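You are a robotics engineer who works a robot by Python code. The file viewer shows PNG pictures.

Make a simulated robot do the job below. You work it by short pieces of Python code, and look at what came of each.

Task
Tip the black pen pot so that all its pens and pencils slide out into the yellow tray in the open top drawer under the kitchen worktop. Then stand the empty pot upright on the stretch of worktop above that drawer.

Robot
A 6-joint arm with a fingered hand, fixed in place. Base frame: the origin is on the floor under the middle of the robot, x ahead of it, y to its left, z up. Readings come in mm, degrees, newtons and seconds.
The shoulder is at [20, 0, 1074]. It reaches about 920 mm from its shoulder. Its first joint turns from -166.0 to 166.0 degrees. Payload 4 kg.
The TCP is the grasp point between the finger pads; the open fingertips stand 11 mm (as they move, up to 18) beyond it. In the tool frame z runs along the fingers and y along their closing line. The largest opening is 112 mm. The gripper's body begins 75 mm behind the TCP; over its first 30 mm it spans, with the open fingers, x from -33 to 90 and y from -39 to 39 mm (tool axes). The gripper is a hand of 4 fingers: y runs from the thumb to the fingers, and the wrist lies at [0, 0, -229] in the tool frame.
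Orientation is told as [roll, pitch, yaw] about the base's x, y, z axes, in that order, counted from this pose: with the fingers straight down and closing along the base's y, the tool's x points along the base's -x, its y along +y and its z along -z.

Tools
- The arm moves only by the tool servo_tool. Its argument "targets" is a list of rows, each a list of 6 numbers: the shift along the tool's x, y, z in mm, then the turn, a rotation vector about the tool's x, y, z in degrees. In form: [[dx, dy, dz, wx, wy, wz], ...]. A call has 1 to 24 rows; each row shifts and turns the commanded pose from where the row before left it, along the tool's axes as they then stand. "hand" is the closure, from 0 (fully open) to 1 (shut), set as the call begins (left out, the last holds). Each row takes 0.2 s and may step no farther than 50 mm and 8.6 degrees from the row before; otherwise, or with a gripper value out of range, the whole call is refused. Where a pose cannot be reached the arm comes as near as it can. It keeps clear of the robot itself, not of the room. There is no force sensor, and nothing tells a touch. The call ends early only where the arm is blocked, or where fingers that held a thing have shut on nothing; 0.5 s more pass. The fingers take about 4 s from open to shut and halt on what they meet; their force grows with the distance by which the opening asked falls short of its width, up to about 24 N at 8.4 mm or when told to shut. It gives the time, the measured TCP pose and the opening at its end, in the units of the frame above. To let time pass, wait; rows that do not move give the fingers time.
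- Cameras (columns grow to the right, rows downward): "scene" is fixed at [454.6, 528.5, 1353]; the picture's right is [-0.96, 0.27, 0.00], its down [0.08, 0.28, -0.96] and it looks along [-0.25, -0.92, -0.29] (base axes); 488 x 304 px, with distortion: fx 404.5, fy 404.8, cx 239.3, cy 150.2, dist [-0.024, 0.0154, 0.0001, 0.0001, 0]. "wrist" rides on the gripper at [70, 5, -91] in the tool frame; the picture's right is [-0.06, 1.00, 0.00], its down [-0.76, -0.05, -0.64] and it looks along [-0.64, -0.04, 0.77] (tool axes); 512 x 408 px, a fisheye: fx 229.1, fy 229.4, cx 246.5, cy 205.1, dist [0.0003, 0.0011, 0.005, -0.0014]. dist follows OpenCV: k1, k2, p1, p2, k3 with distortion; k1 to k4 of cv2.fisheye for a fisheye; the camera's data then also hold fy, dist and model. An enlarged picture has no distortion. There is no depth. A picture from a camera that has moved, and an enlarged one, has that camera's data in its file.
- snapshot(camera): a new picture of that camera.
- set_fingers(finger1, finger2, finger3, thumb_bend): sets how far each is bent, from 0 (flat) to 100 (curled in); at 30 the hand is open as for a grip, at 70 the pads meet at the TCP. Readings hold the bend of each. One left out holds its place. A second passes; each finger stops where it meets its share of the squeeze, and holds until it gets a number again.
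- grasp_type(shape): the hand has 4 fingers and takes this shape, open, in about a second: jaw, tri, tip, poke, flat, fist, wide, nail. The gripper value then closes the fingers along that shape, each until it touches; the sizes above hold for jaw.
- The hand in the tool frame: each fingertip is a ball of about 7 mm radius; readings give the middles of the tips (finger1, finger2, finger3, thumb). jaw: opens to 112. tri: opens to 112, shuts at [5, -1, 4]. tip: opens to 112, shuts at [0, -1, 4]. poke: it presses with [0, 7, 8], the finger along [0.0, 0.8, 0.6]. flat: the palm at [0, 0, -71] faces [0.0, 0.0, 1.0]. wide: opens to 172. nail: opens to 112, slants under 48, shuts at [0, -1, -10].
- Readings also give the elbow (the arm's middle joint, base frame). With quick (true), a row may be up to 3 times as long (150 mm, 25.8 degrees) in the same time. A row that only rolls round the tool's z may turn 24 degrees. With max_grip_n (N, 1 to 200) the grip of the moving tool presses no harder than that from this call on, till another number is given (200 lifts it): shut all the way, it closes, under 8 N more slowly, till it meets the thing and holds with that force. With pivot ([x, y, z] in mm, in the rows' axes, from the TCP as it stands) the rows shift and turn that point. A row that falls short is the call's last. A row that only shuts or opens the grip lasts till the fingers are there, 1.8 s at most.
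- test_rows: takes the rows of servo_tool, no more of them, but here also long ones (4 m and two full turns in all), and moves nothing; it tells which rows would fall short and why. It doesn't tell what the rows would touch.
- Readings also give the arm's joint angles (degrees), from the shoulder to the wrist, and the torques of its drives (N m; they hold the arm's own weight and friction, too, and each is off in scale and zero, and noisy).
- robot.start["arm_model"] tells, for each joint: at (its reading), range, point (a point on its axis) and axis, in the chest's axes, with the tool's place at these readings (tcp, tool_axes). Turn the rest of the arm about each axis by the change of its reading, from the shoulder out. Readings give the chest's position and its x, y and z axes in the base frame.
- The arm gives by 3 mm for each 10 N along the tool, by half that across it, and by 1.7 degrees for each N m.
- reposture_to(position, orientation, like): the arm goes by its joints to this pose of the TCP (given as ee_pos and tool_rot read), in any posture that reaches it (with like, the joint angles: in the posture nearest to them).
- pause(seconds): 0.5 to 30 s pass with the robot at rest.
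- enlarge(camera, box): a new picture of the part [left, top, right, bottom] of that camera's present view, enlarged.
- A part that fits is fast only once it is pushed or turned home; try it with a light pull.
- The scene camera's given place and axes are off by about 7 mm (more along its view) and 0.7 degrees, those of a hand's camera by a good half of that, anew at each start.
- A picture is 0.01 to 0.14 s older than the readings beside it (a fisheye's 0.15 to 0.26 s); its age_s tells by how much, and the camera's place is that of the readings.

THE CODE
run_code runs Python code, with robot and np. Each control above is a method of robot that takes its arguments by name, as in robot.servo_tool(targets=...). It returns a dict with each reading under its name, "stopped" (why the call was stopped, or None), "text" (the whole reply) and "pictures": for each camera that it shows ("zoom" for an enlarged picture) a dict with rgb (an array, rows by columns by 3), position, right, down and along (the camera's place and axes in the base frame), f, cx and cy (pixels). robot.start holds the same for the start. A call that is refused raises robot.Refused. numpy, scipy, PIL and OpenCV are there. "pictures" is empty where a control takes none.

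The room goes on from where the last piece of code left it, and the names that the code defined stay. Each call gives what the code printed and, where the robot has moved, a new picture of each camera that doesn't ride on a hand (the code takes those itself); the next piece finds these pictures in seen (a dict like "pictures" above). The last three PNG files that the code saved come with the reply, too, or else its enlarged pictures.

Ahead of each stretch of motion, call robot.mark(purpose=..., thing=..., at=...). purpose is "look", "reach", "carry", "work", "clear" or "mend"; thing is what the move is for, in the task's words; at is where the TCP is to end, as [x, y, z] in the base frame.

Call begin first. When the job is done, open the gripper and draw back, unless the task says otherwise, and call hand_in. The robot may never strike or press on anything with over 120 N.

Request:
begin()

```text
The code runs in /workdir/runs/start0.
t: 0.0
ee_pos: [-33.9, -325.3, 1274.3]
tool_rot: [-0.1, -0.1, -0.1]
finger_gap: 111.7
shape: jaw
bend: [30.0, 30.0, 30.0, 30.0]
fingertips: [[19.3, 61.7, 5.4], [0.8, 61.8, 4.6], [-19.0, 61.7, 4.8], [0.4, -63.9, 3.2]]
joint angles: [93.4, -0.3, 0.0, 90.0, 27.3, 90.3, 149.3]
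joint torques: [-0.29, -8.28, -0.22, -6.63, -0.04, 0.02, -0.14]
elbow: [19.1, -34.7, 1466.5]
chest position: [0.1, -0.6, 1074.8]
chest axes: [[1.0, -0.0002, 0.0], [0.0002, 1.0, 0.0], [0.0, 0.0, 1.0]]
at 0 s; pictures: scene
```

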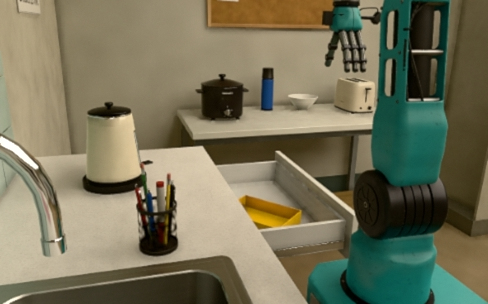

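```python
import json
from PIL import Image
print(robot.start.keys())
print(robot.start['arm_model'])
print({k:v for k,v in robot.start['pictures']['scene'].items() if k!='rgb'})
def sv(p,name,s=1):
    im=Image.fromarray(np.array(p['rgb']).astype(np.uint8))
    if s!=1: im=im.resize((int(im.width*s),int(im.height*s)),Image.LANCZOS)
    im.save(name)
sc=robot.start['pictures']['scene']
sv(sc,'scene.png',3)
z1=robot.enlarge(camera='scene',box=[110,150,210,270])['pictures']['zoom']
print({k:v for k,v in z1.items() if k!='rgb'}, z1['rgb'].shape)
sv(z1,'z1.png')
w0=robot.snapshot(camera='wrist')['pictures']['wrist']
print({k:v for k,v in w0.items() if k!='rgb'})
sv(w0,'w0.png',2)
```

```text
dict_keys(['stopped', 'text', 't', 'ee_pos', 'tool_rot', 'finger_gap', 'shape', 'bend', 'fingertips', 'joint angles', 'joint torques', 'elbow', 'chest position', 'chest axes', 'pictures', 'arm_model'])
{'at': [93.38, -0.33, 0.0, 90.0, 27.29, 90.28, 149.34], 'range': [[-164.0, 164.0], [-84.0, 118.0], [0.0, 0.0], [2.0, 147.0], [-84.0, 84.0], [-115.0, 115.0], [-172.0, 172.0]], 'point': [[20.0, 0.0, -164.7], [20.0, 0.0, 0.0], [20.0, 0.7, 116.5], [17.9, -35.0, 388.7], [4.8, -258.3, 427.2], [-34.8, -325.1, 427.6], [-34.7, -325.2, 357.6]], 'axis': [[0.0, 0.0, -1.0], [0.9983, -0.0589, 0.0], [0.0, 0.0, 0.0], [0.9983, -0.0589, 0.0], [-0.0003, -0.0057, -1.0], [0.8601, -0.5101, 0.0026], [0.0022, -0.0015, -1.0]], 'slides': [False, False, False, False, False, False, False], 'tcp': [-34.4, -325.4, 198.9], 'tool_axes': [[-1.0, 0.0002, -0.0022], [0.0002, 1.0, -0.0015], [0.0022, -0.0015, -1.0]]}
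{'position': array([ 454.6,  528.5, 1353. ]), 'right': array([-0.9639,  0.2662,  0.    ]), 'down': array([ 0.077 ,  0.2788, -0.9572]), 'along': array([-0.2548, -0.9227, -0.2893]), 'f': 404.5, 'cx': 239.3, 'cy': 150.2, 'fy': 404.8, 'dist': array([-0.024 ,  0.0154,  0.0001,  0.0001,  0.    ]), 'model': 'radial', 'age_s': 0.113}
{'position': array([ 454.6,  528.5, 1353. ]), 'right': array([-0.9639,  0.2662,  0.    ]), 'down': array([ 0.077 ,  0.2788, -0.9572]), 'along': array([-0.2548, -0.9227, -0.2893]), 'f': 1036.1, 'cx': 447.8, 'cy': 0.3, 'age_s': 0.113} (308, 488, 3)
{'position': array([-105.2, -321.5, 1363.6]), 'right': array([ 6.33e-02,  9.98e-01, -2.00e-04]), 'down': array([ 0.7636, -0.0483,  0.6439]), 'along': array([ 0.6426, -0.0409, -0.7651]), 'f': 229.1, 'cx': 246.5, 'cy': 205.1, 'fy': 229.4, 'dist': array([ 0.0003,  0.0011,  0.005 , -0.0014]), 'model': 'fisheye', 'age_s': 0.205}
at 0 s; pictures: scene.png, z1.png, w0.png
```

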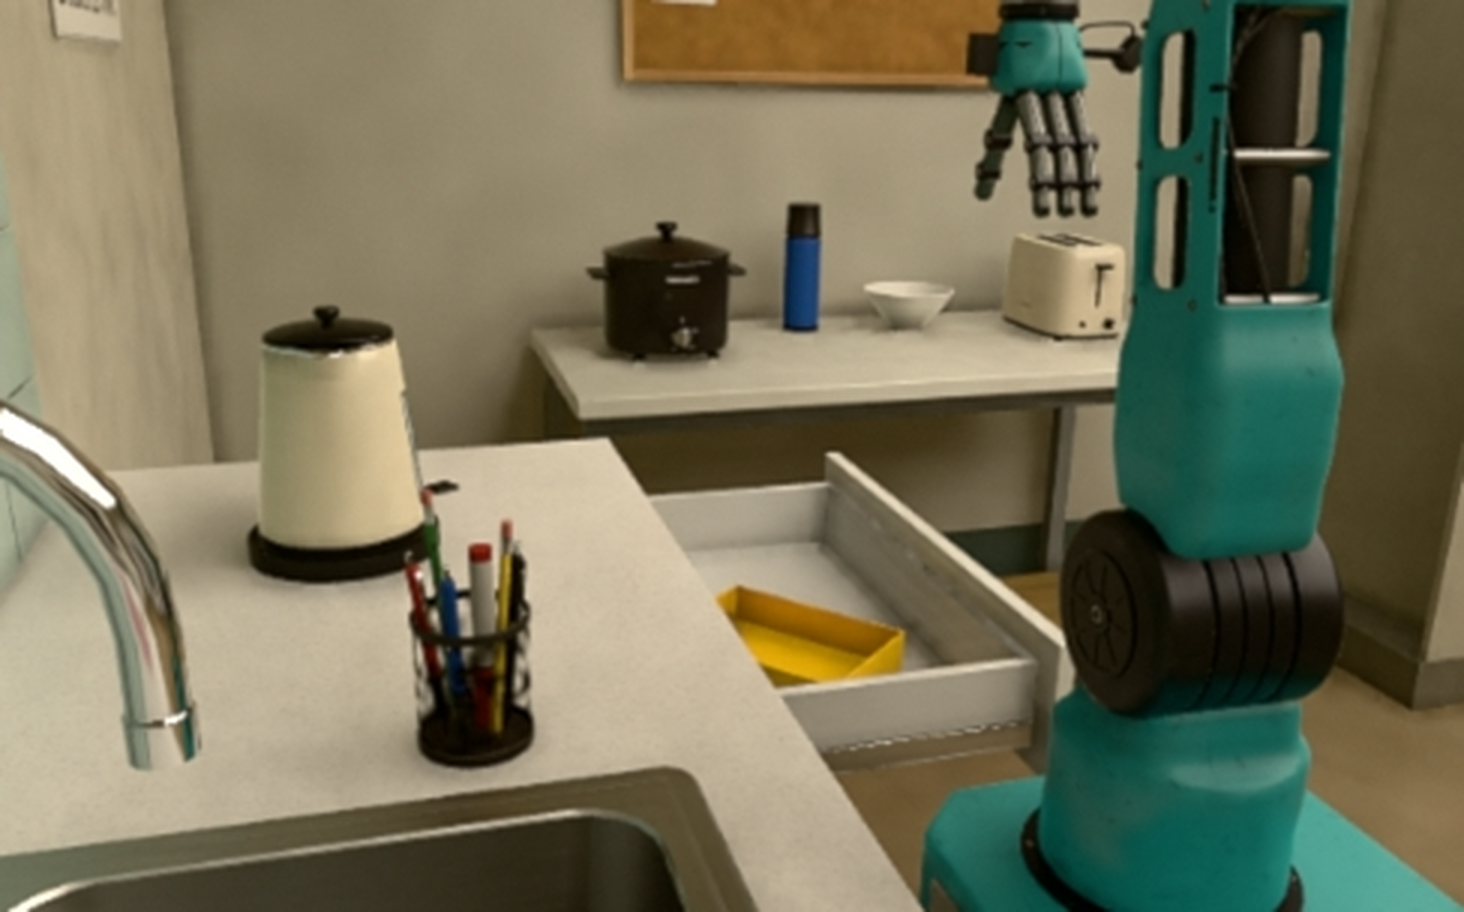

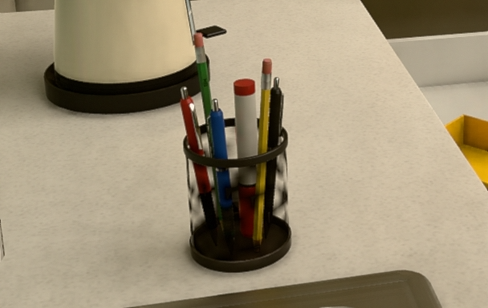

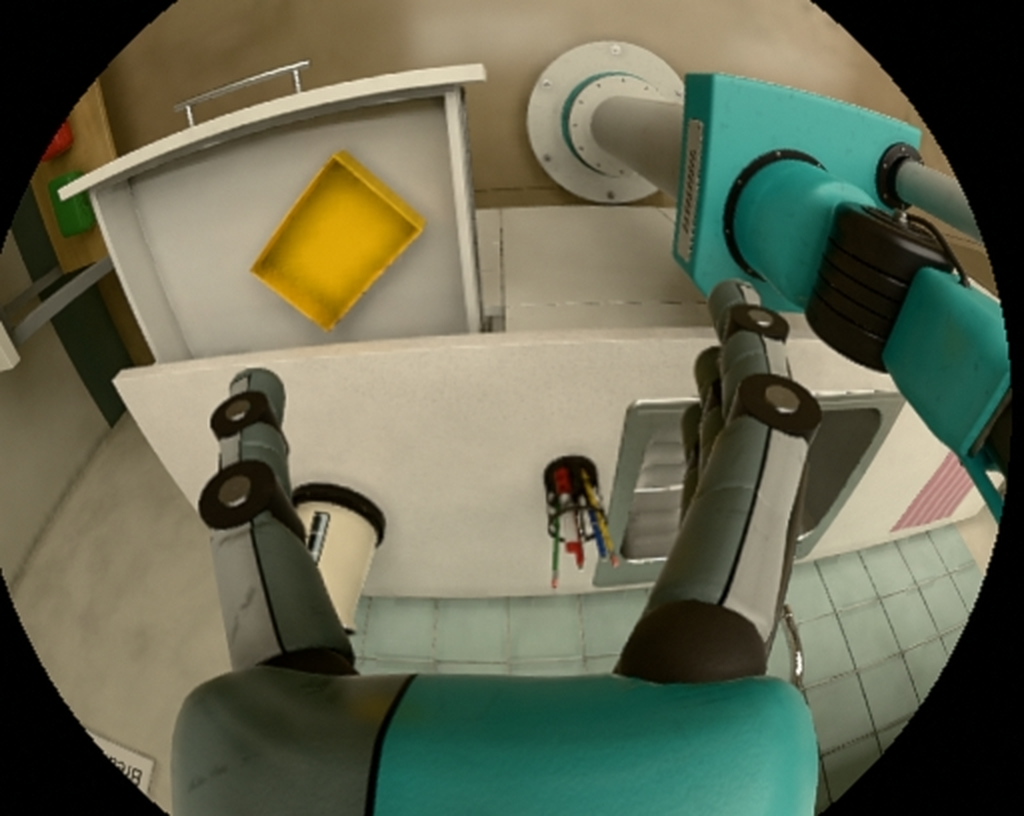

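```python
import cv2
def ray(p,u,v):
    f=p['f']; fy=p.get('fy',f)
    if 'dist' in p and p.get('model')=='fisheye':
        K=np.array([[f,0,p['cx']],[0,fy,p['cy']],[0,0,1]])
        x=(u-p['cx'])/f; y=(v-p['cy'])/fy
        td=np.hypot(x,y); th=td; k=p['dist']
        for _ in range(30):
            th=td/(1+k[0]*th**2+k[1]*th**4+k[2]*th**6+k[3]*th**8)
        s=np.sin(th)/max(td,1e-9)
        d=np.array([x*s,y*s,np.cos(th)])
    elif 'dist' in p:
        K=np.array([[f,0,p['cx']],[0,fy,p['cy']],[0,0,1]])
        q=cv2.undistortPoints(np.array([[[u,v]]],float),K,np.array(p['dist']))[0,0]
        d=np.array([q[0],q[1],1])
    else:
        d=np.array([(u-p['cx'])/f,(v-p['cy'])/fy,1])
    w=d[0]*np.array(p['right'])+d[1]*np.array(p['down'])+d[2]*np.array(p['along'])
    return np.array(p['position'],float),w/np.linalg.norm(w)
def proj(p,X):
    X=np.atleast_2d(np.array(X,float))-np.array(p['position'])
    c=np.stack([X@p['right'],X@p['down'],X@p['along']],1)
    f=p['f']; fy=p.get('fy',f)
    if p.get('model')=='fisheye':
        r=np.hypot(c[:,0],c[:,1]); th=np.arctan2(r,c[:,2]); k=p['dist']
        td=th*(1+k[0]*th**2+k[1]*th**4+k[2]*th**6+k[3]*th**8)
        x=c[:,0]/r*td; y=c[:,1]/r*td
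    else:
        x=c[:,0]/c[:,2]; y=c[:,1]/c[:,2]
        if 'dist' in p:
            k=p['dist']; r2=x*x+y*y; s=1+k[0]*r2+k[1]*r2**2
            x,y=x*s+2*k[2]*x*y+k[3]*(r2+2*x*x), y*s+k[2]*(r2+2*y*y)+2*k[3]*x*y
    return np.stack([x*f+p['cx'],y*fy+p['cy']],1)
def tri(*rs):
    A=np.zeros((3,3));b=np.zeros(3)
    for o,d in rs:
        M=np.eye(3)-np.outer(d,d);A+=M;b+=M@o
    X=np.linalg.solve(A,b)
    return X.round(1),[round(float(np.linalg.norm(np.cross(X-o,d))),1) for o,d in rs]
def onz(r,z):
    o,d=r; return (o+d*(z-o[2])/d[2]).round(1)
def en(cam,box,name,s=2):
    z=robot.enlarge(camera=cam,box=box)['pictures']['zoom']; sv(z,name,s); print(name,z['rgb'].shape,z['f'],z['cx'],z['cy']); return z
zs_pot=en('scene',[110,155,210,262],'a.png')
zw_pot=en('wrist',[245,215,335,300],'b.png')
zw_tray=en('wrist',[110,60,230,180],'c.png')
```

```text
a.png (308, 488, 3) 1161.6 472.3 -13.9
b.png (512, 512, 3) 1163.1 7.7 -39.2
c.png (512, 512, 3) 685.2 557.2 587.2
at 0 s; pictures: a.png, b.png, c.png
```

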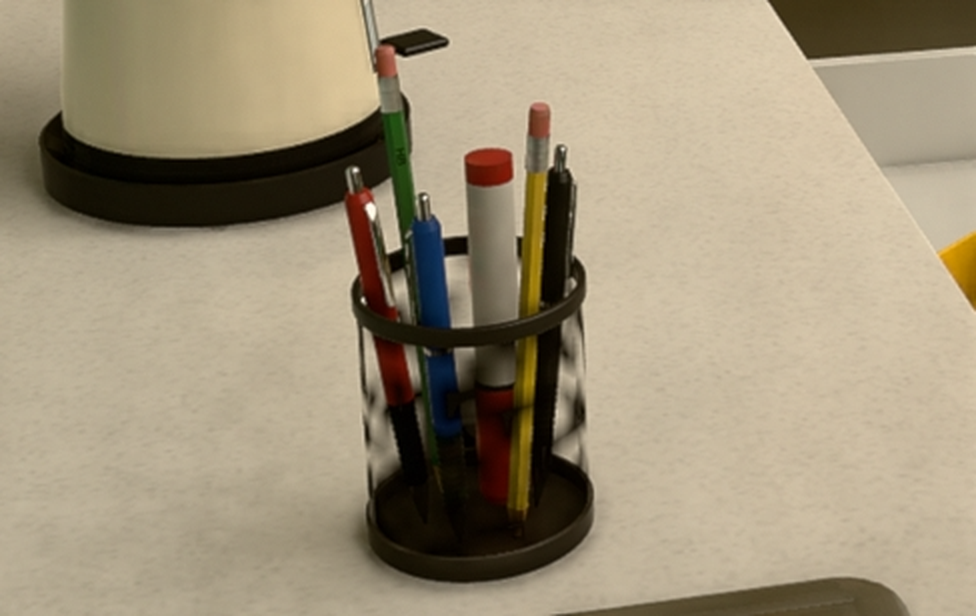

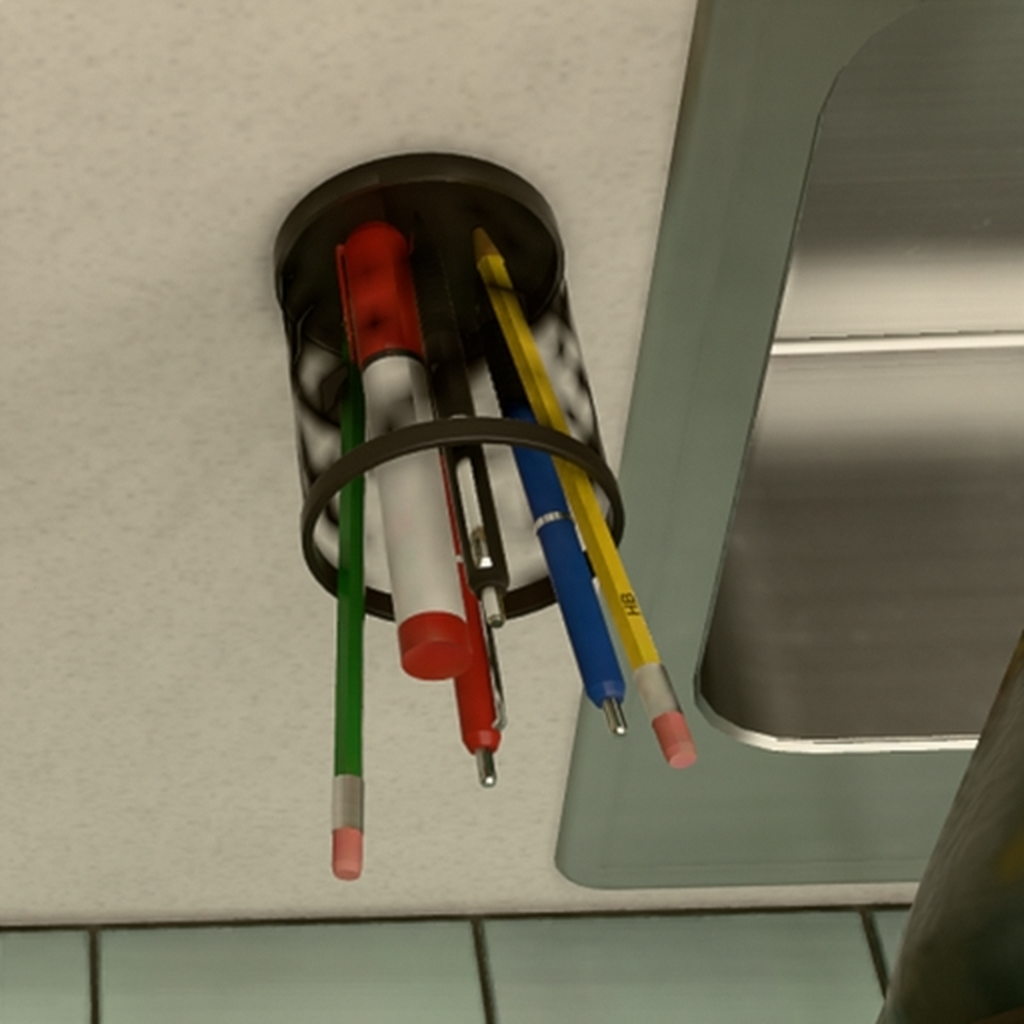

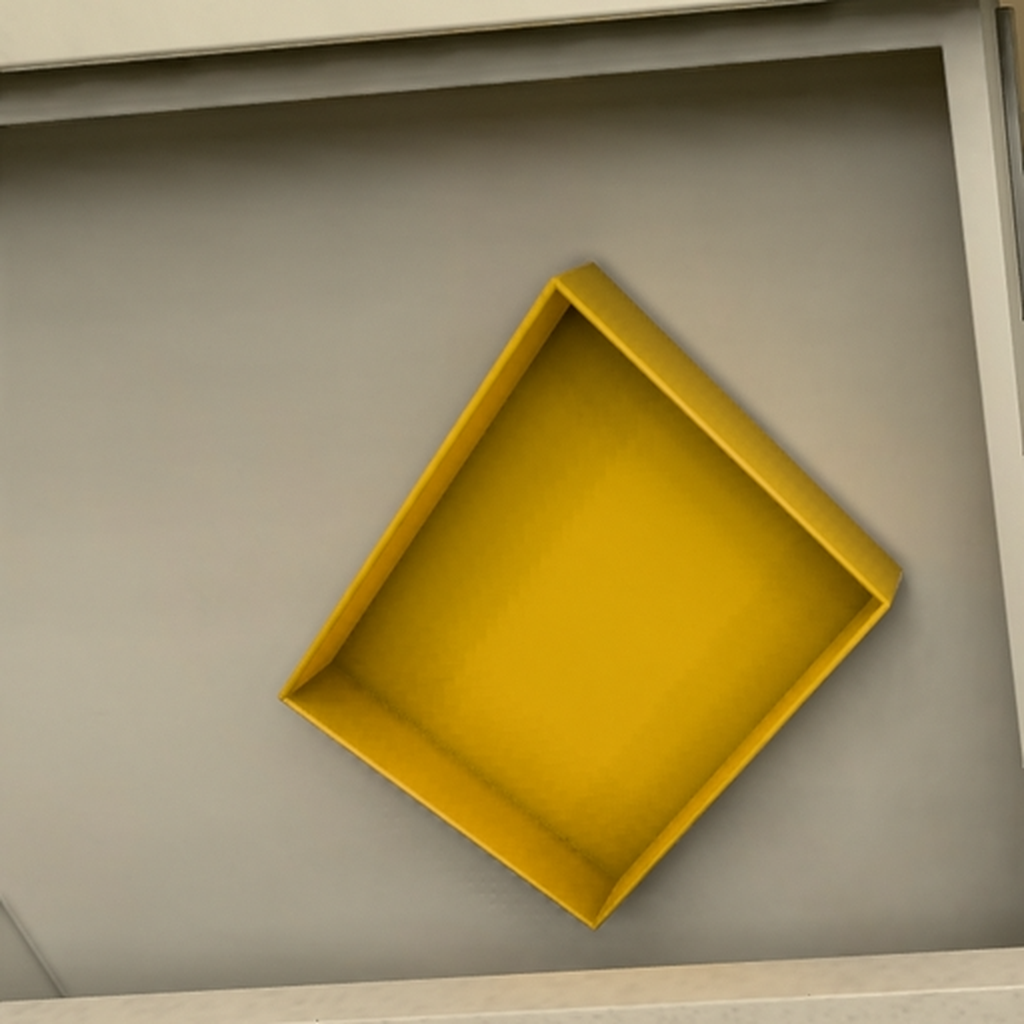

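```python
def R2(p,u,v,s=2): return ray(p,(u+0.5)/s-0.5,(v+0.5)/s-0.5)
for n,a,b in [('green',(386,47),(347,868)),('yellow',(540,106),(681,757)),('marker',(489,157),(436,659)),('red',(353,169),(487,780)),('blue',(423,196),(619,730)),('black',(561,148),(496,622)),('rim',(468,284),(463,527)),('base',(480,522),(419,250))]:
    print(n,tri(R2(zs_pot,*a),R2(zw_pot,*b)))
zs_dr=en('scene',[195,135,365,265],'a.png')
zs_tr=en('scene',[230,180,320,240],'b.png')
zw_dr=en('wrist',[20,20,260,200],'c.png')
print({k:v for k,v in zw_dr.items() if k!='rgb'})
```

```text
green (array([ 435.8, -277.1, 1085.4]), [4.4, 4.4])
yellow (array([ 389.3, -203.1, 1085.3]), [3.9, 3.9])
marker (array([ 403.5, -252.8, 1049.7]), [4.2, 4.2])
red (array([ 450.3, -238.2, 1055.5]), [4.3, 4.3])
blue (array([ 428.6, -207.3, 1055.5]), [4.3, 4.3])
black (array([ 379.4, -240.9, 1055.3]), [4.0, 4.0])
rim (array([ 413.3, -239.9, 1006.7]), [5.5, 5.5])
base (array([ 413.4, -239.5,  912.1]), [6.5, 6.5])
a.png (308, 488, 3) 956.4 147.3 35.9
b.png (308, 488, 3) 2073.6 60.5 -152.9
c.png (512, 512, 3) 230.5 494.3 494.3
{'position': array([-105.2, -321.5, 1363.6]), 'right': array([ 6.33e-02,  9.98e-01, -2.00e-04]), 'down': array([ 0.7636, -0.0483,  0.6439]), 'along': array([ 0.6426, -0.0409, -0.7651]), 'f': 230.5, 'cx': 494.3, 'cy': 494.3, 'age_s': 0.205}
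at 0 s; pictures: a.png, b.png, c.png
```

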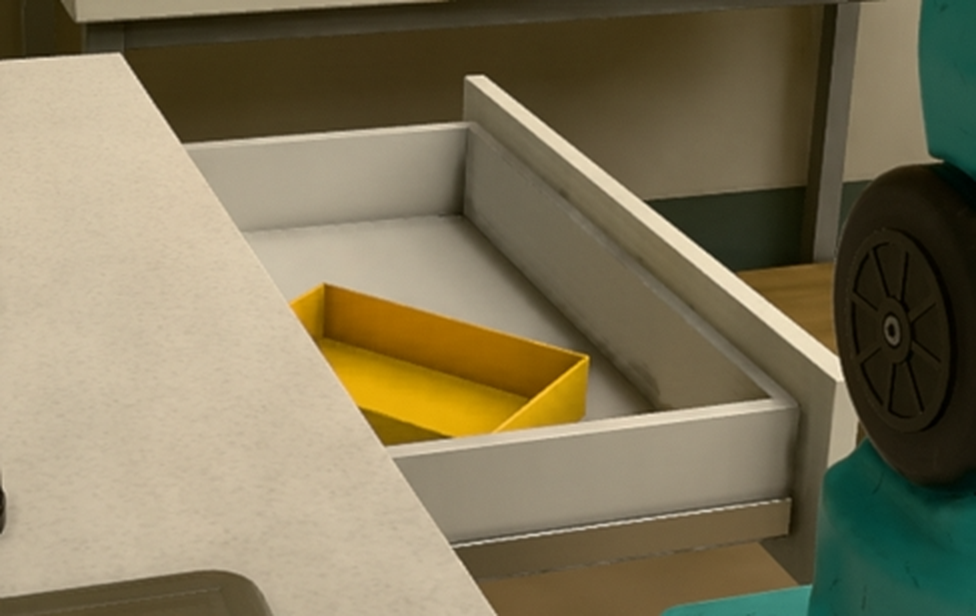

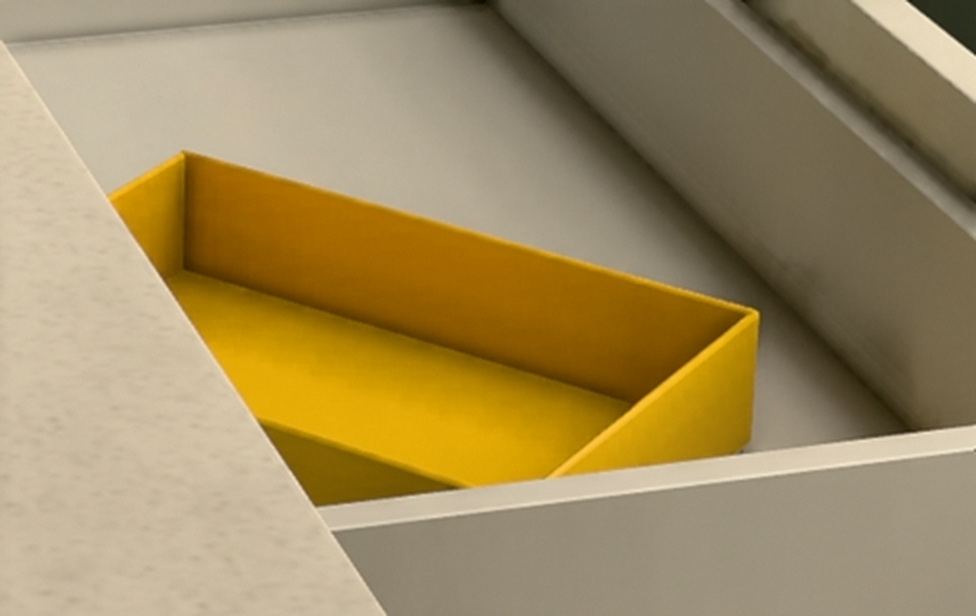

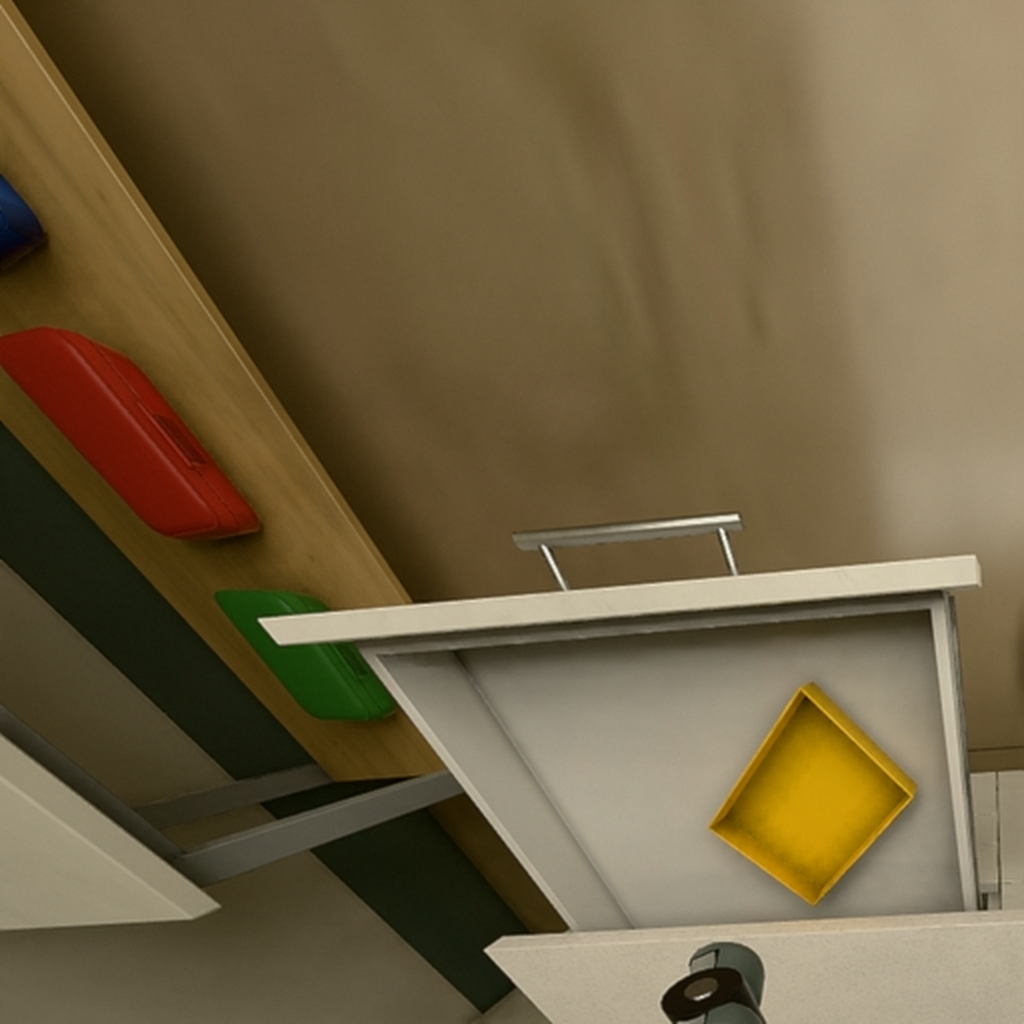

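```python
corr=[('green',zs_pot,(386,47),zw_pot,(347,868)),('yellow',zs_pot,(540,106),zw_pot,(681,757)),('marker',zs_pot,(489,157),zw_pot,(436,659)),('red',zs_pot,(353,169),zw_pot,(487,780)),('blue',zs_pot,(423,196),zw_pot,(619,730)),('black',zs_pot,(561,148),zw_pot,(496,622)),
('trayA',zs_tr,(184,152),zw_tray,(281,697)),('trayB',zs_tr,(756,311),zw_tray,(555,280)),('trayA_in',zs_tr,(184,270),zw_tray,(333,661)),
('wt_corner',zs_dr,(121,53),zw_dr,(484,950)),('front_far_out',zs_dr,(484,75),zw_dr,(258,619)),('front_far_in',zs_dr,(466,76),zw_dr,(277,645)),('front_near_in',zs_dr,(836,380),zw_dr,(980,586)),
('in_near',zs_dr,(771,399),zw_tray,(942,46)),('in_far',zs_dr,(468,126),zw_dr,(378,655)),('floor_far',zs_dr,(462,214),zw_dr,(457,652))]
for n,p,a,q,b in corr: print(n,tri(R2(p,*a),R2(q,*b)))
zs_k=en('scene',[60,90,180,205],'a.png')
zw_k=en('wrist',[120,215,230,335],'b.png')
zs_h=en('scene',[300,0,400,85],'c.png')
```

```text
green (array([ 435.8, -277.1, 1085.4]), [4.4, 4.4])
yellow (array([ 389.3, -203.1, 1085.3]), [3.9, 3.9])
marker (array([ 403.5, -252.8, 1049.7]), [4.2, 4.2])
red (array([ 450.3, -238.2, 1055.5]), [4.3, 4.3])
blue (array([ 428.6, -207.3, 1055.5]), [4.3, 4.3])
black (array([ 379.4, -240.9, 1055.3]), [4.0, 4.0])
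trayA (array([  91.8, -682.2,  808.5]), [8.4, 8.4])
trayB (array([ -42.8, -521.7,  809.3]), [8.6, 8.6])
trayA_in (array([  92.2, -678.7,  767.7]), [8.7, 8.7])
wt_corner (array([ 186.3, -962.6,  906.9]), [8.0, 8.0])
front_far_out (array([-126.5, -939.9,  871. ]), [8.5, 8.5])
front_far_in (array([-109.7, -941.3,  871.4]), [7.7, 7.7])
front_near_in (array([-107.9, -332.7,  875. ]), [8.3, 8.3])
in_near (array([ -95.3, -377.5,  842.6]), [9.1, 9.1])
in_far (array([ -96.1, -893.2,  842.3]), [9.3, 9.3])
floor_far (array([ -92.5, -890.6,  765.2]), [9.6, 9.6])
a.png (308, 488, 3) 1079.9 563.5 161.3
b.png (512, 512, 3) 754.8 548.9 -33.0
c.png (308, 488, 3) 1454.5 -155.9 542.8
at 0 s; pictures: a.png, b.png, c.png
```

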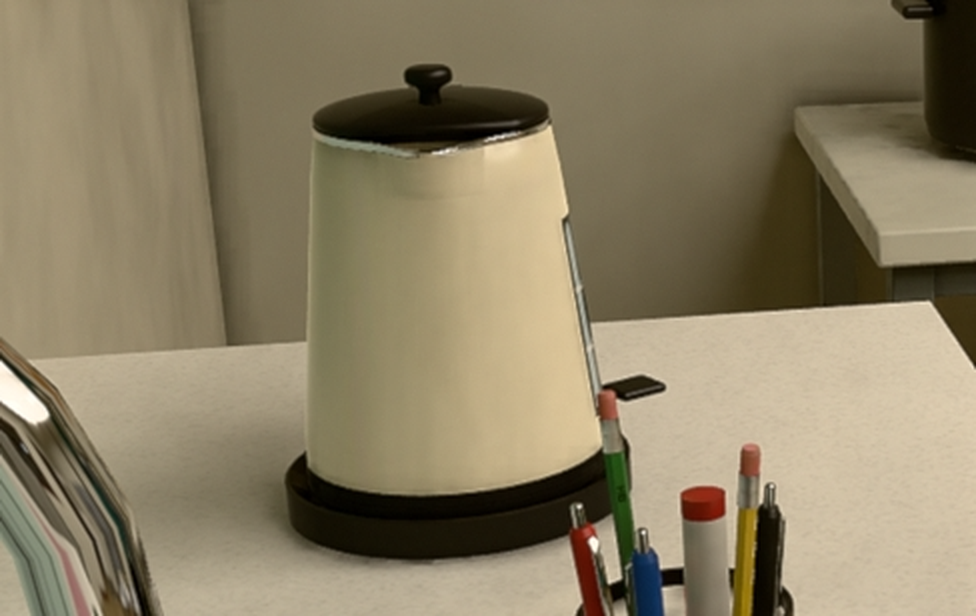

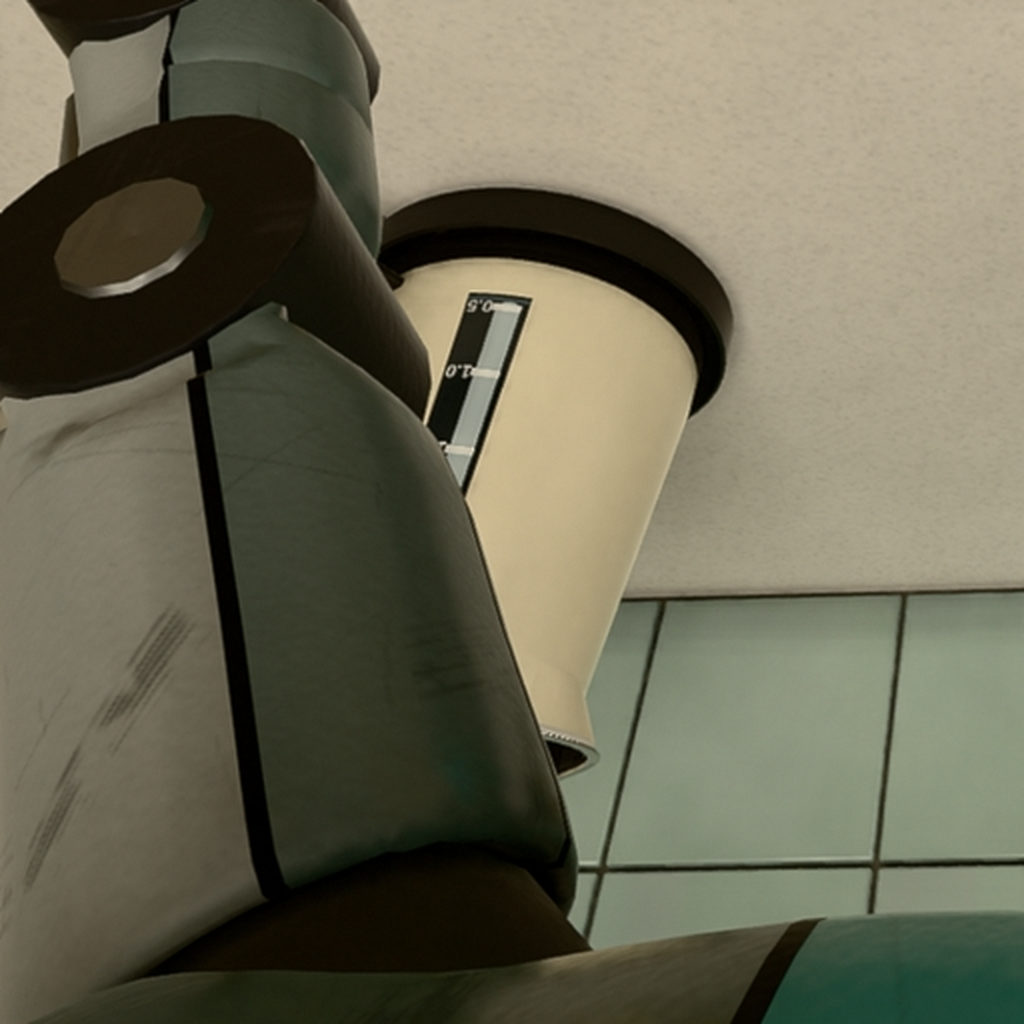

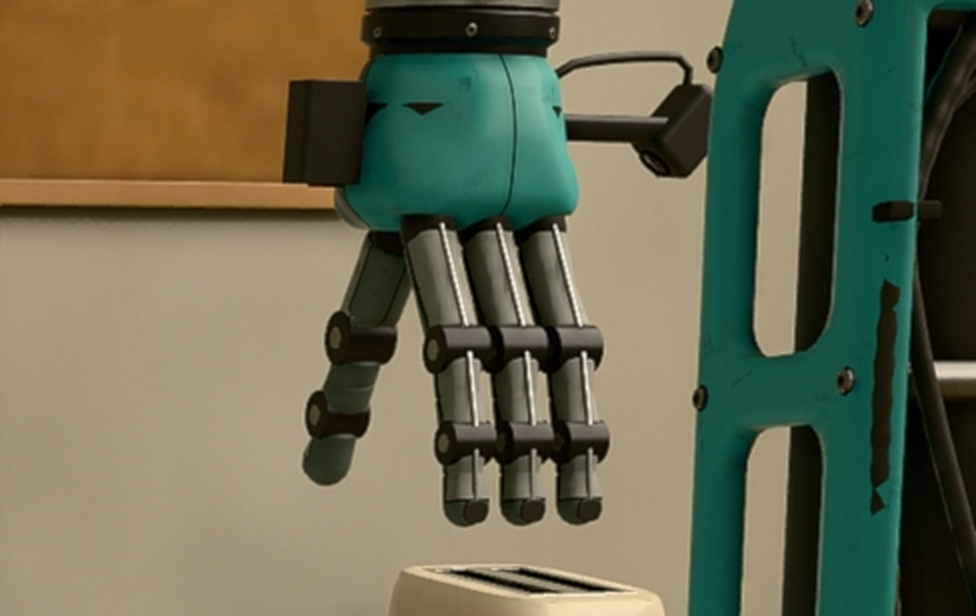

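```python
zw_base=en('wrist',[255,10,355,110],'a.png')
zw_th=en('wrist',[100,170,160,230],'b.png')
zw_f=en('wrist',[335,130,405,200],'c.png')
```

```text
a.png (512, 512, 3) 614.7 25.8 782.4
b.png (512, 512, 3) 1449.3 1086.8 293.9
c.png (512, 512, 3) 1113.2 -453.1 497.1
at 0 s; pictures: a.png, b.png, c.png
```

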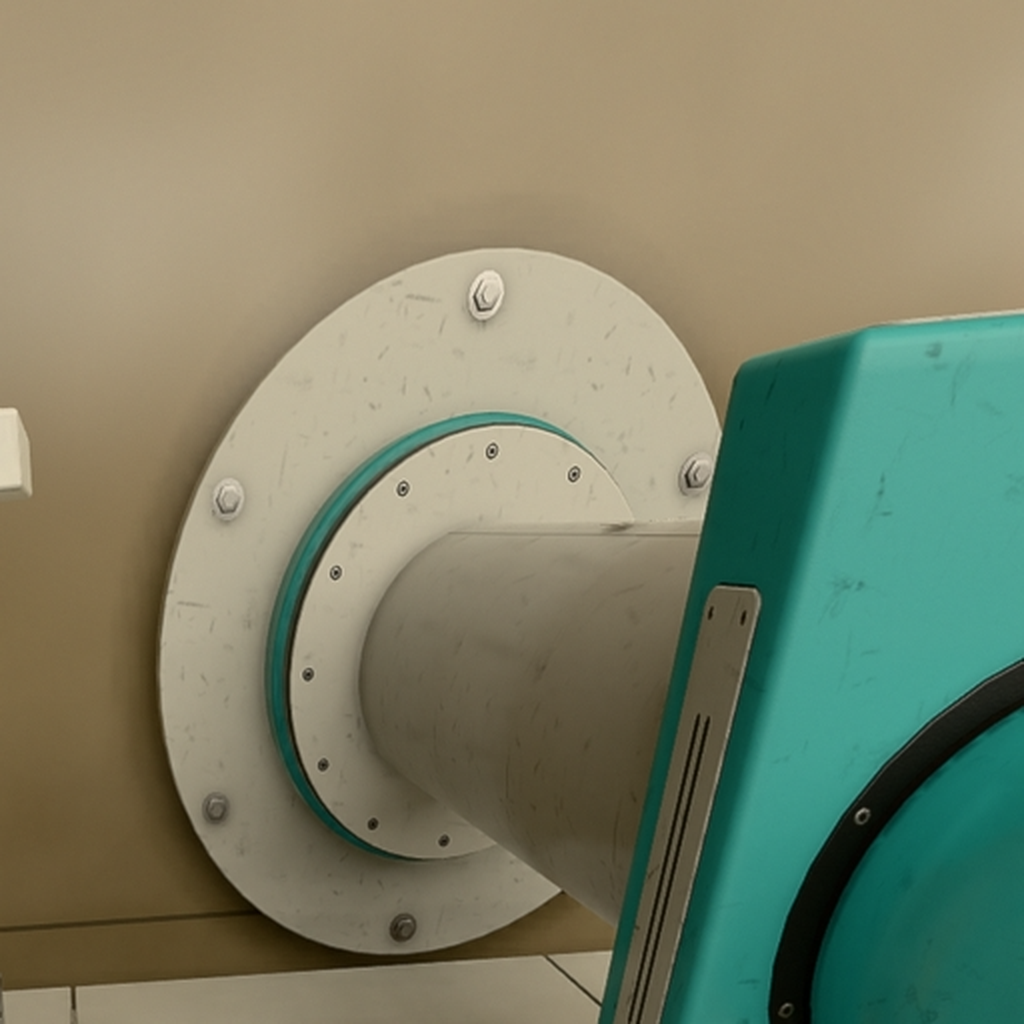

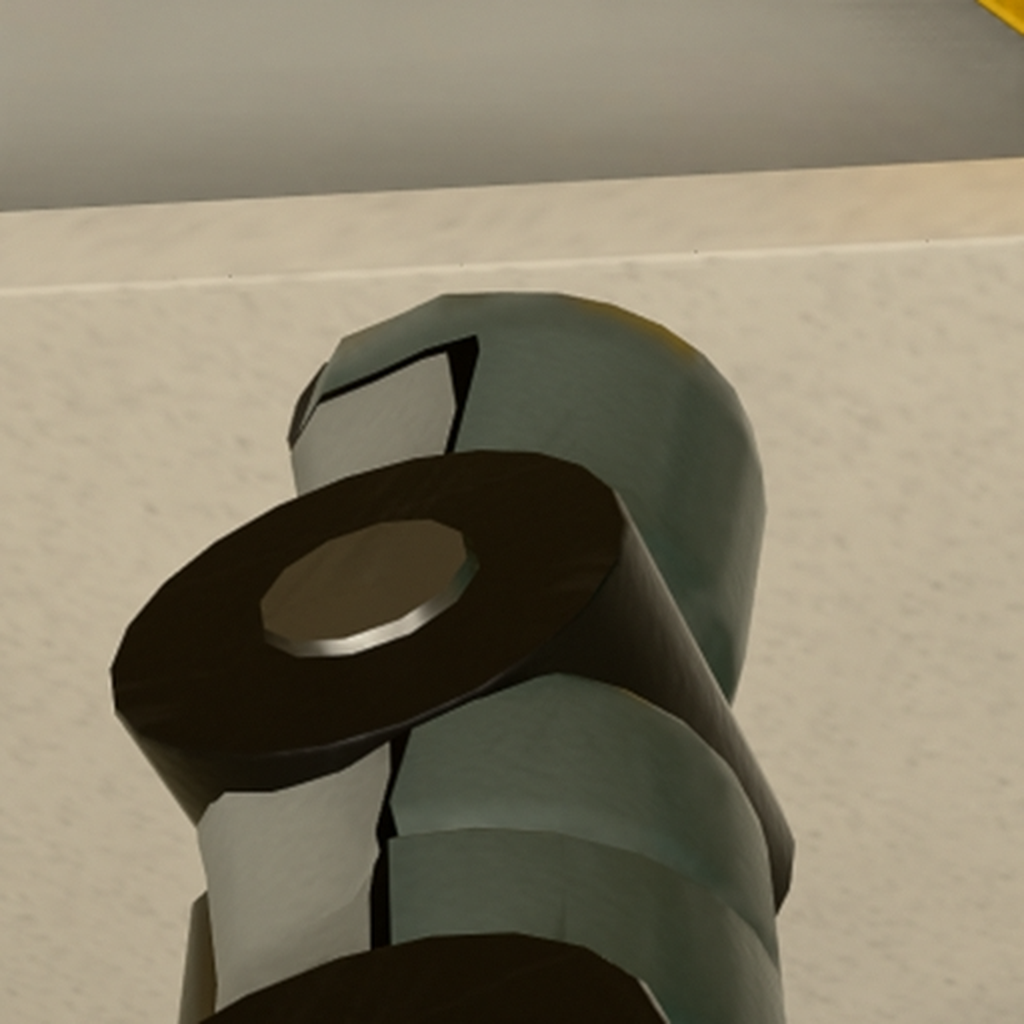

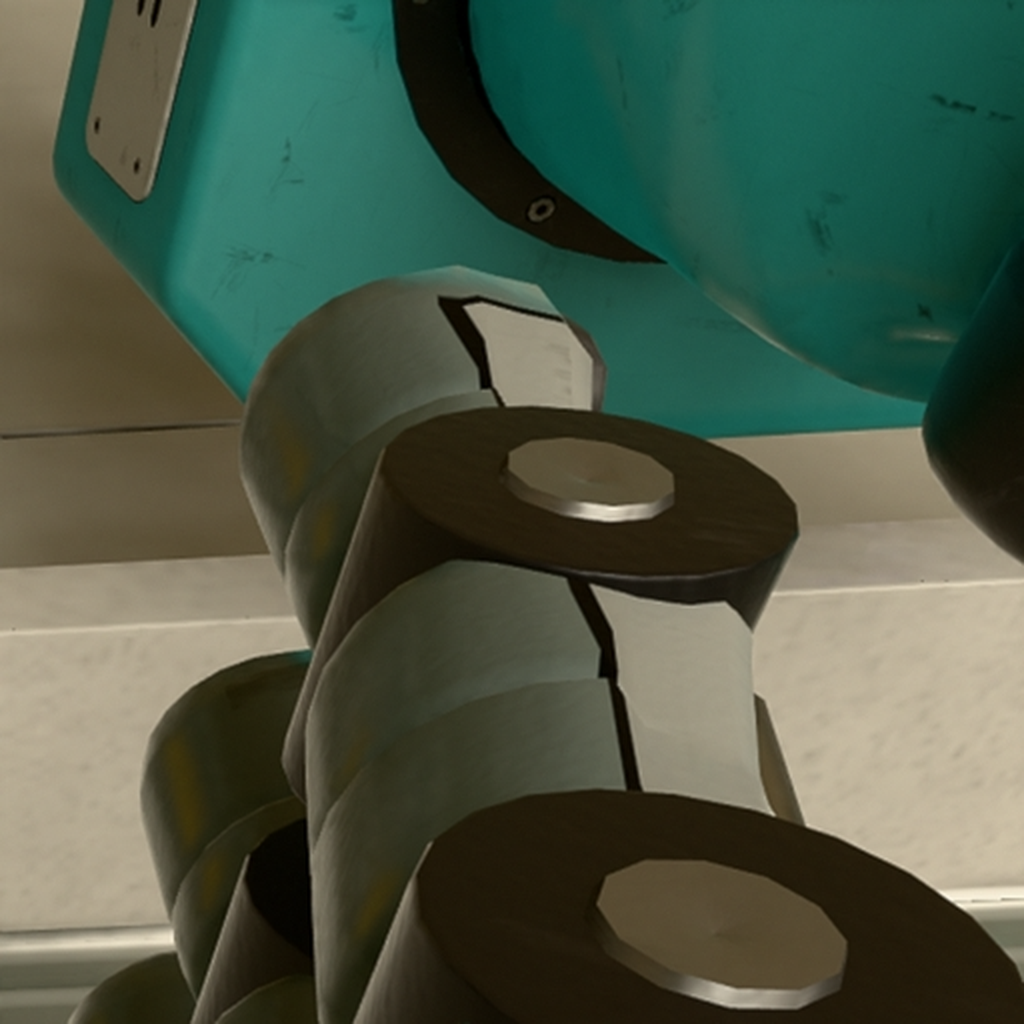

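```python
from scipy.spatial.transform import Rotation as Rot
from scipy.optimize import least_squares
R0=np.diag([-1.,1,-1])
def Rtool(rpy): return Rot.from_euler('xyz',rpy,degrees=True).as_matrix()@R0
def rpy_of(R): return Rot.from_matrix(R@R0.T).as_euler('xyz',degrees=True)
st=robot.start
Rs=Rtool(st['tool_rot']); Ps=np.array(st['ee_pos'])
tips=np.array(st['fingertips'])@Rs.T+Ps
def P2(p,X,s=2): return (proj(p,X)+0.5)*s-0.5
print(P2(zs_h,tips)); print(P2(zw_th,tips[3]),P2(zw_f,tips[:3]))
bolts=[(486,295),(228,499),(216,808),(403,927),(696,474)]
for b in bolts: print(onz(R2(zw_base,*b),20))
def cs(p,x):
    q=dict(p); R=Rot.from_rotvec(np.radians(x[3:6])).as_matrix()
    q['position']=np.array(p['position'])+x[:3]
    for k in('right','down','along'): q[k]=R@np.array(p[k])
    return q
def cw(p,x,Rt):
    return cs(p,np.r_[Rt@x[:3],Rt@x[3:6]])
names=[c[0] for c in corr]
X0=np.array([tri(R2(p,*a),R2(q,*b))[0] for n,p,a,q,b in corr])
def res(v):
    xs,xw=v[:6],v[6:12]; X=v[12:].reshape(-1,3); r=[xs[:3]/6,xs[3:]/0.5,xw[:3]/3,xw[3:]/0.35]
    for (n,p,a,q,b),x in zip(corr,X):
        r.append((P2(cs(p,xs),x)[0]-a)/1.5); r.append((P2(cw(q,xw,Rs),x)[0]-b)/1.5)
    r.append(((P2(cs(zs_h,xs),tips)-np.array([(580,503),(523,504),(466,504),(327,463)]))/4).ravel())
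    r.append((P2(cw(zw_th,xw,Rs),tips[3])[0]-(530,510))/30)
    r.append((P2(cw(zw_f,xw,Rs),tips[0])[0]-(425,440))/30)
    D=dict(zip(names,X))
    r.append(np.array([D['trayA'][2]-D['trayB'][2],D['front_far_in'][2]-D['front_near_in'][2],D['in_near'][2]-D['in_far'][2],*(D['in_far']-D['floor_far'])[:2],*(D['trayA']-D['trayA_in'])[:2]/2])/1.0)
    return np.concatenate(r)
s=least_squares(res,np.r_[np.zeros(12),X0.ravel()])
xs,xw=s.x[:6],s.x[6:12]
print(xs.round(2),xw.round(2),s.cost)
cov=np.linalg.inv(s.jac.T@s.jac); print(np.sqrt(np.diag(cov))[:18].round(2))
for n,x in zip(names,s.x[12:].reshape(-1,3)): print(n,x.round(1))
for b in bolts: print(onz(R2(cw(zw_base,xw,Rs),*b),20))
```

```text
[[604.58423626 496.50243725]
 [550.89739352 495.2791426 ]
 [492.10786519 497.45926176]
 [352.51913587 456.89287049]]
[[637.18364744 535.63810494]] [[ 406.85112767  477.86504712]
 [ 302.41511286  812.392186  ]
 [ 200.36970343 1092.41077523]]
[-221.7   17.8   20. ]
[-116.  -175.5   20. ]
[ 103.7 -180.5   20. ]
[217.7   7.3  20. ]
[-107.3  205.9   20. ]
[-2.81  0.35  4.    0.53  0.68 -0.23] [-2.93  1.87  2.32  0.16 -0.13  0.04] 10.133437777332977
[4.31 5.   2.86 0.14 0.25 0.22 0.96 1.07 1.   0.26 0.24 0.23 2.87 2.44
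 2.29 2.66 2.39 2.16]
green [ 428.4 -275.9 1085.3]
yellow [ 382.2 -203.2 1085.7]
marker [ 396.3 -251.9 1050.3]
red [ 443.1 -237.5 1055.6]
blue [ 421.5 -207.1 1055.7]
black [ 372.3 -240.1 1056.1]
trayA [  86.1 -671.1  814. ]
trayB [ -46.7 -513.8  814.3]
trayA_in [  86.3 -668.7  772.6]
wt_corner [ 179.2 -945.3  911. ]
front_far_out [-128.3 -920.5  878.1]
front_far_in [-111.7 -921.2  878.9]
front_near_in [-110.9 -327.5  879. ]
in_near [ -98.8 -371.5  847.7]
in_far [ -98.2 -876.8  848.3]
floor_far [ -96.9 -876.6  770.5]
[-215.3   15.2   20. ]
[-109.9 -177.6   20. ]
[ 109.4 -182.7   20. ]
[223.2   4.6  20. ]
[-101.   202.6   20. ]
at 0 s; pictures: none, as the robot has not moved
```

```python
W=lambda p: cw(p,xw,Rs)
S=lambda p: cs(p,xs)
T=[onz(R2(W(zw_tray),*b),814) for b in [(279,697),(555,278),(889,605),(595,930)]]
print(T,[np.linalg.norm(T[i]-T[(i+1)%4]).round(1) for i in range(4)],np.mean(T,0))
print('tray bottoms',[ (onz(R2(W(zw_tray),*b),770)) for b in [(593,262),(903,573)]])
def circ(c,r,z,n=200):
    a=np.linspace(0,2*np.pi,n); return np.stack([c[0]+r*np.cos(a),c[1]+r*np.sin(a),np.full(n,z)],1)
def fitc(obs,x0):
    def f(v):
        return [np.hypot(*( (lambda o,d:(o+d*(v[2]-o[2])/d[2]))(*R2(p,*b))[:2]-v[:2]))-v[3] for p,b in obs]
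    s=least_squares(f,x0); return s.x.round(1),np.round(s.fun,1)
print('rim top',fitc([(S(zs_pot),b) for b in [(352,290),(585,275),(450,236),(470,328)]]+[(W(zw_pot),b) for b in [(302,540),(625,520),(385,618),(530,614),(480,440)]],[406,-239,1007,40]))
print('base',fitc([(S(zs_pot),b) for b in [(368,535),(594,515),(470,581),(540,568),(400,567)]]+[(W(zw_pot),b) for b in [(275,250),(430,152),(330,177),(520,178),(560,230)]],[406,-239,907,40]))
print('kettle',fitc([(S(zs_k),b) for b in [(290,515),(430,559),(540,543),(340,548)]]+[(W(zw_k),b) for b in [(510,187),(620,208),(700,255),(420,200),(733,315)]],[480,-650,907,80]))
print('edge',[onz(R2(S(zs_dr),*b),908) for b in [(121,53),(495,614)]],onz(R2(W(zw_th),500,263),908),onz(R2(W(zw_f),100,627),908))
print('switch',onz(R2(S(zs_k),660,385),945),'sink',onz(R2(W(zw_pot),690,30),908),onz(R2(W(zw_pot),558,850),908),'wall',onz(R2(W(zw_pot),480,918),908))
```

```text
[array([  86. , -672.1,  814. ]), array([ -47.1, -513.8,  814. ]), array([  65.8, -419.6,  814. ]), array([ 199.4, -577.5,  814. ])] [np.float64(206.8), np.float64(147.0), np.float64(206.8), np.float64(147.7)] [  76.025 -545.75   814.   ]
tray bottoms [array([ -46.6, -514. ,  770. ]), array([  67. , -419.7,  770. ])]
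rim top (array([ 406. , -238.9, 1009.8,   40.2]), array([-0. ,  0.2, -0.5, -0.3,  0.8,  0.3, -0.4,  0.4, -0.4]))
base (array([ 405.5, -238.8,  913.6,   40.4]), array([ 0.4, -0.2,  0.2,  0.6, -0.9, -0.1,  0. ,  0.4, -0.8,  0.5]))
kettle (array([ 496.6, -629. ,  914.7,   90. ]), array([ 0.7,  1.1, -0.4, -1.2, -0.3,  0.3,  0.6, -0.1, -0.7]))
edge [array([ 177.5, -955.3,  908. ]), array([ 178.2, -115.7,  908. ])] [ 181.2 -653.5  908. ] [ 182.4 -103.7  908. ]
switch [ 386.4 -699.4  945. ] sink [ 328.7 -169.3  908. ] [ 759.5 -167.2  908. ] wall [ 811.8 -193.6  908. ]
at 0 s; pictures: none, as the robot has not moved
```

```python
am=st['arm_model']; CH=np.array(st['chest position'])
q0=np.array(am['at']); PT=np.array(am['point']); AX=np.array(am['axis']); RG=np.array(am['range'])
TA=np.array(am['tool_axes']).T
IDX=[0,1,3,4,5,6]
def fk(q,pts=False):
    R=np.eye(3);t=np.zeros(3);P=[]
    for i in IDX:
        P.append(R@PT[i]+t+CH)
        Ri=Rot.from_rotvec(AX[i]/np.linalg.norm(AX[i])*np.radians(q[i]-q0[i])).as_matrix()
        t=t+R@(PT[i]-Ri@PT[i]); R=R@Ri
    p=R@np.array(am['tcp'])+t+CH
    Rr=Rot.from_matrix(R@TA).as_matrix()
    return (p,Rr,np.array(P)) if pts else (p,Rr)
def ik(p,R,qi):
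    def full(v):
        q=np.zeros(7);q[IDX]=v;return q
    def f(v):
        pp,RR=fk(full(v)); return np.r_[pp-p,200*Rot.from_matrix(RR@R.T).as_rotvec()]
    v0=np.clip(np.array(qi,float)[IDX],RG[IDX,0]+.01,RG[IDX,1]-.01)
    s=least_squares(f,v0,bounds=(RG[IDX,0],RG[IDX,1])); return full(s.x),float(np.linalg.norm(s.fun))
def Rhp(psi,pitch):
    # tool z at heading psi, pitched down by pitch; tool x on top
    B=np.array([[0,0,1.],[0,-1,0],[1,0,0]])
    return Rot.from_euler('ZY',[psi,pitch],degrees=True).as_matrix()@B
np.set_printoptions(suppress=True,linewidth=160)
POT=np.array([406,-239,911.])
for psi in(-80,-70,0,10,20,30):
  for back in (0,90):
    R=Rhp(psi,14); p=POT+[0,0,55]-back*R[:,2]
    q,e=ik(p,R,[50,20,0,130,-40*np.sign(psi+30),-30,60]); print(psi,back,q.round(0),round(e,1),fk(q,True)[2][2:5].round(0).tolist())
print('pour')
for psi in (95,110,130):
  for d in(-20,0,25,50):
    R=Rhp(psi,14+90+d); p=np.array([80,-550,890.])
    q,e=ik(p,R,[85,30,0,110,0,0,-100]); print(psi,d,q.round(0),round(e,1))
print('place')
for psi in(-60,-30,0,10,20):
    R=Rhp(psi,14); p=np.array([285,-540,966.])
    q,e=ik(p,R,[70,20,0,110,-30,-30,60]); print(psi,q.round(0),round(e,1),fk(q,True)[2][2:5].round(0).tolist())
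```

```text
-80 0 [ -7.  51.   0. 127.  72.   2. 172.] 31.7 [[341.0, 40.0, 1293.0], [386.0, 46.0, 1070.0], [397.0, -27.0, 1046.0]]
-80 90 [-21.  47.   0. 128.  73.  17. 172.] 38.7 [[310.0, 112.0, 1311.0], [362.0, 132.0, 1091.0], [391.0, 63.0, 1069.0]]
-70 0 [ -6.  47.   0. 136.  69. -11. 172.] 38.8 [[328.0, 30.0, 1312.0], [355.0, 32.0, 1087.0], [361.0, -40.0, 1059.0]]
-70 90 [-21.  41.   0. 139.  68.   6. 172.] 52.9 [[284.0, 98.0, 1345.0], [320.0, 112.0, 1121.0], [345.0, 45.0, 1091.0]]
0 0 [ 71.  58.   0. 147. -84. -22. -21.] 4.3 [[134.0, -331.0, 1248.0], [114.0, -273.0, 1030.0], [186.0, -245.0, 1022.0]]
0 90 [ 88.  52.   0. 147. -75.  -0. -18.] 29.6 [[30.0, -330.0, 1284.0], [29.0, -292.0, 1060.0], [103.0, -283.0, 1042.0]]
10 0 [ 72.  56.   0. 140. -78. -11. -13.] 0.0 [[123.0, -327.0, 1262.0], [116.0, -304.0, 1037.0], [187.0, -277.0, 1021.0]]
10 90 [ 89.  51.   0. 145. -74.   4. -18.] 0.0 [[27.0, -327.0, 1289.0], [27.0, -300.0, 1064.0], [101.0, -293.0, 1043.0]]
20 0 [ 73.  55.   0. 131. -76.   1.  -6.] 0.0 [[122.0, -325.0, 1267.0], [126.0, -339.0, 1040.0], [197.0, -315.0, 1021.0]]
20 90 [ 87.  51.   0. 132. -75.  15.  -7.] 0.0 [[39.0, -326.0, 1289.0], [41.0, -350.0, 1064.0], [115.0, -345.0, 1043.0]]
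30 0 [ 72.  56.   0. 121. -76.  12.  -0.] 0.0 [[127.0, -326.0, 1261.0], [142.0, -372.0, 1040.0], [214.0, -350.0, 1021.0]]
30 90 [ 84.  53.   0. 119. -78.  25.   2.] 0.0 [[55.0, -333.0, 1276.0], [62.0, -399.0, 1059.0], [138.0, -394.0, 1043.0]]
pour
95 -20 [ 84.  51.   0.  80.  -0.  55. -89.] 0.0
95 0 [ 84.  43.   0. 102.   0.  22. -89.] 0.0
95 25 [ 83.  41.   0. 122.   1. -21. -88.] 0.0
95 50 [ 81.  51.   0. 132.   9. -66. -80.] 0.0
110 -20 [  83.   51.    0.   80.    2.   54. -105.] 0.0
110 0 [  86.   43.    0.  101.   -4.   22. -104.] 0.0
110 25 [  91.   42.    0.  120.  -14.  -18. -111.] 0.0
110 50 [ 102.   56.    0.  130.  -53.  -54. -152.] 0.0
130 -20 [  82.   51.    0.   81.    5.   53. -126.] 0.0
130 0 [  89.   44.    0.   99.  -10.   26. -124.] 0.0
130 25 [  99.   44.    0.  114.  -29.   -6. -135.] 0.0
130 50 [ 110.   58.    0.  121.  -60.  -26. -164.] 0.0
place
-60 [ 72.  48.   0. 127. -33. -67.  56.] 0.0 [[115.0, -300.0, 1306.0], [133.0, -355.0, 1086.0], [174.0, -348.0, 1021.0]]
-30 [ 90.  56.   0. 113. -68. -25.  20.] 0.0 [[20.0, -343.0, 1262.0], [21.0, -423.0, 1049.0], [93.0, -429.0, 1021.0]]
0 [ 94.  66.   0.  79. -80.  11.  33.] 0.0 [[-3.0, -371.0, 1196.0], [-13.0, -528.0, 1032.0], [63.0, -540.0, 1021.0]]
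10 [ 93.  69.   0.  69. -84.  18.  39.] 13.7 [[1.0, -377.0, 1177.0], [-8.0, -554.0, 1035.0], [69.0, -563.0, 1029.0]]
20 [ 92.  69.   0.  66. -84.  23.  39.] 39.2 [[8.0, -376.0, 1179.0], [2.0, -561.0, 1047.0], [79.0, -569.0, 1041.0]]
at 0 s; pictures: none, as the robot has not moved
```

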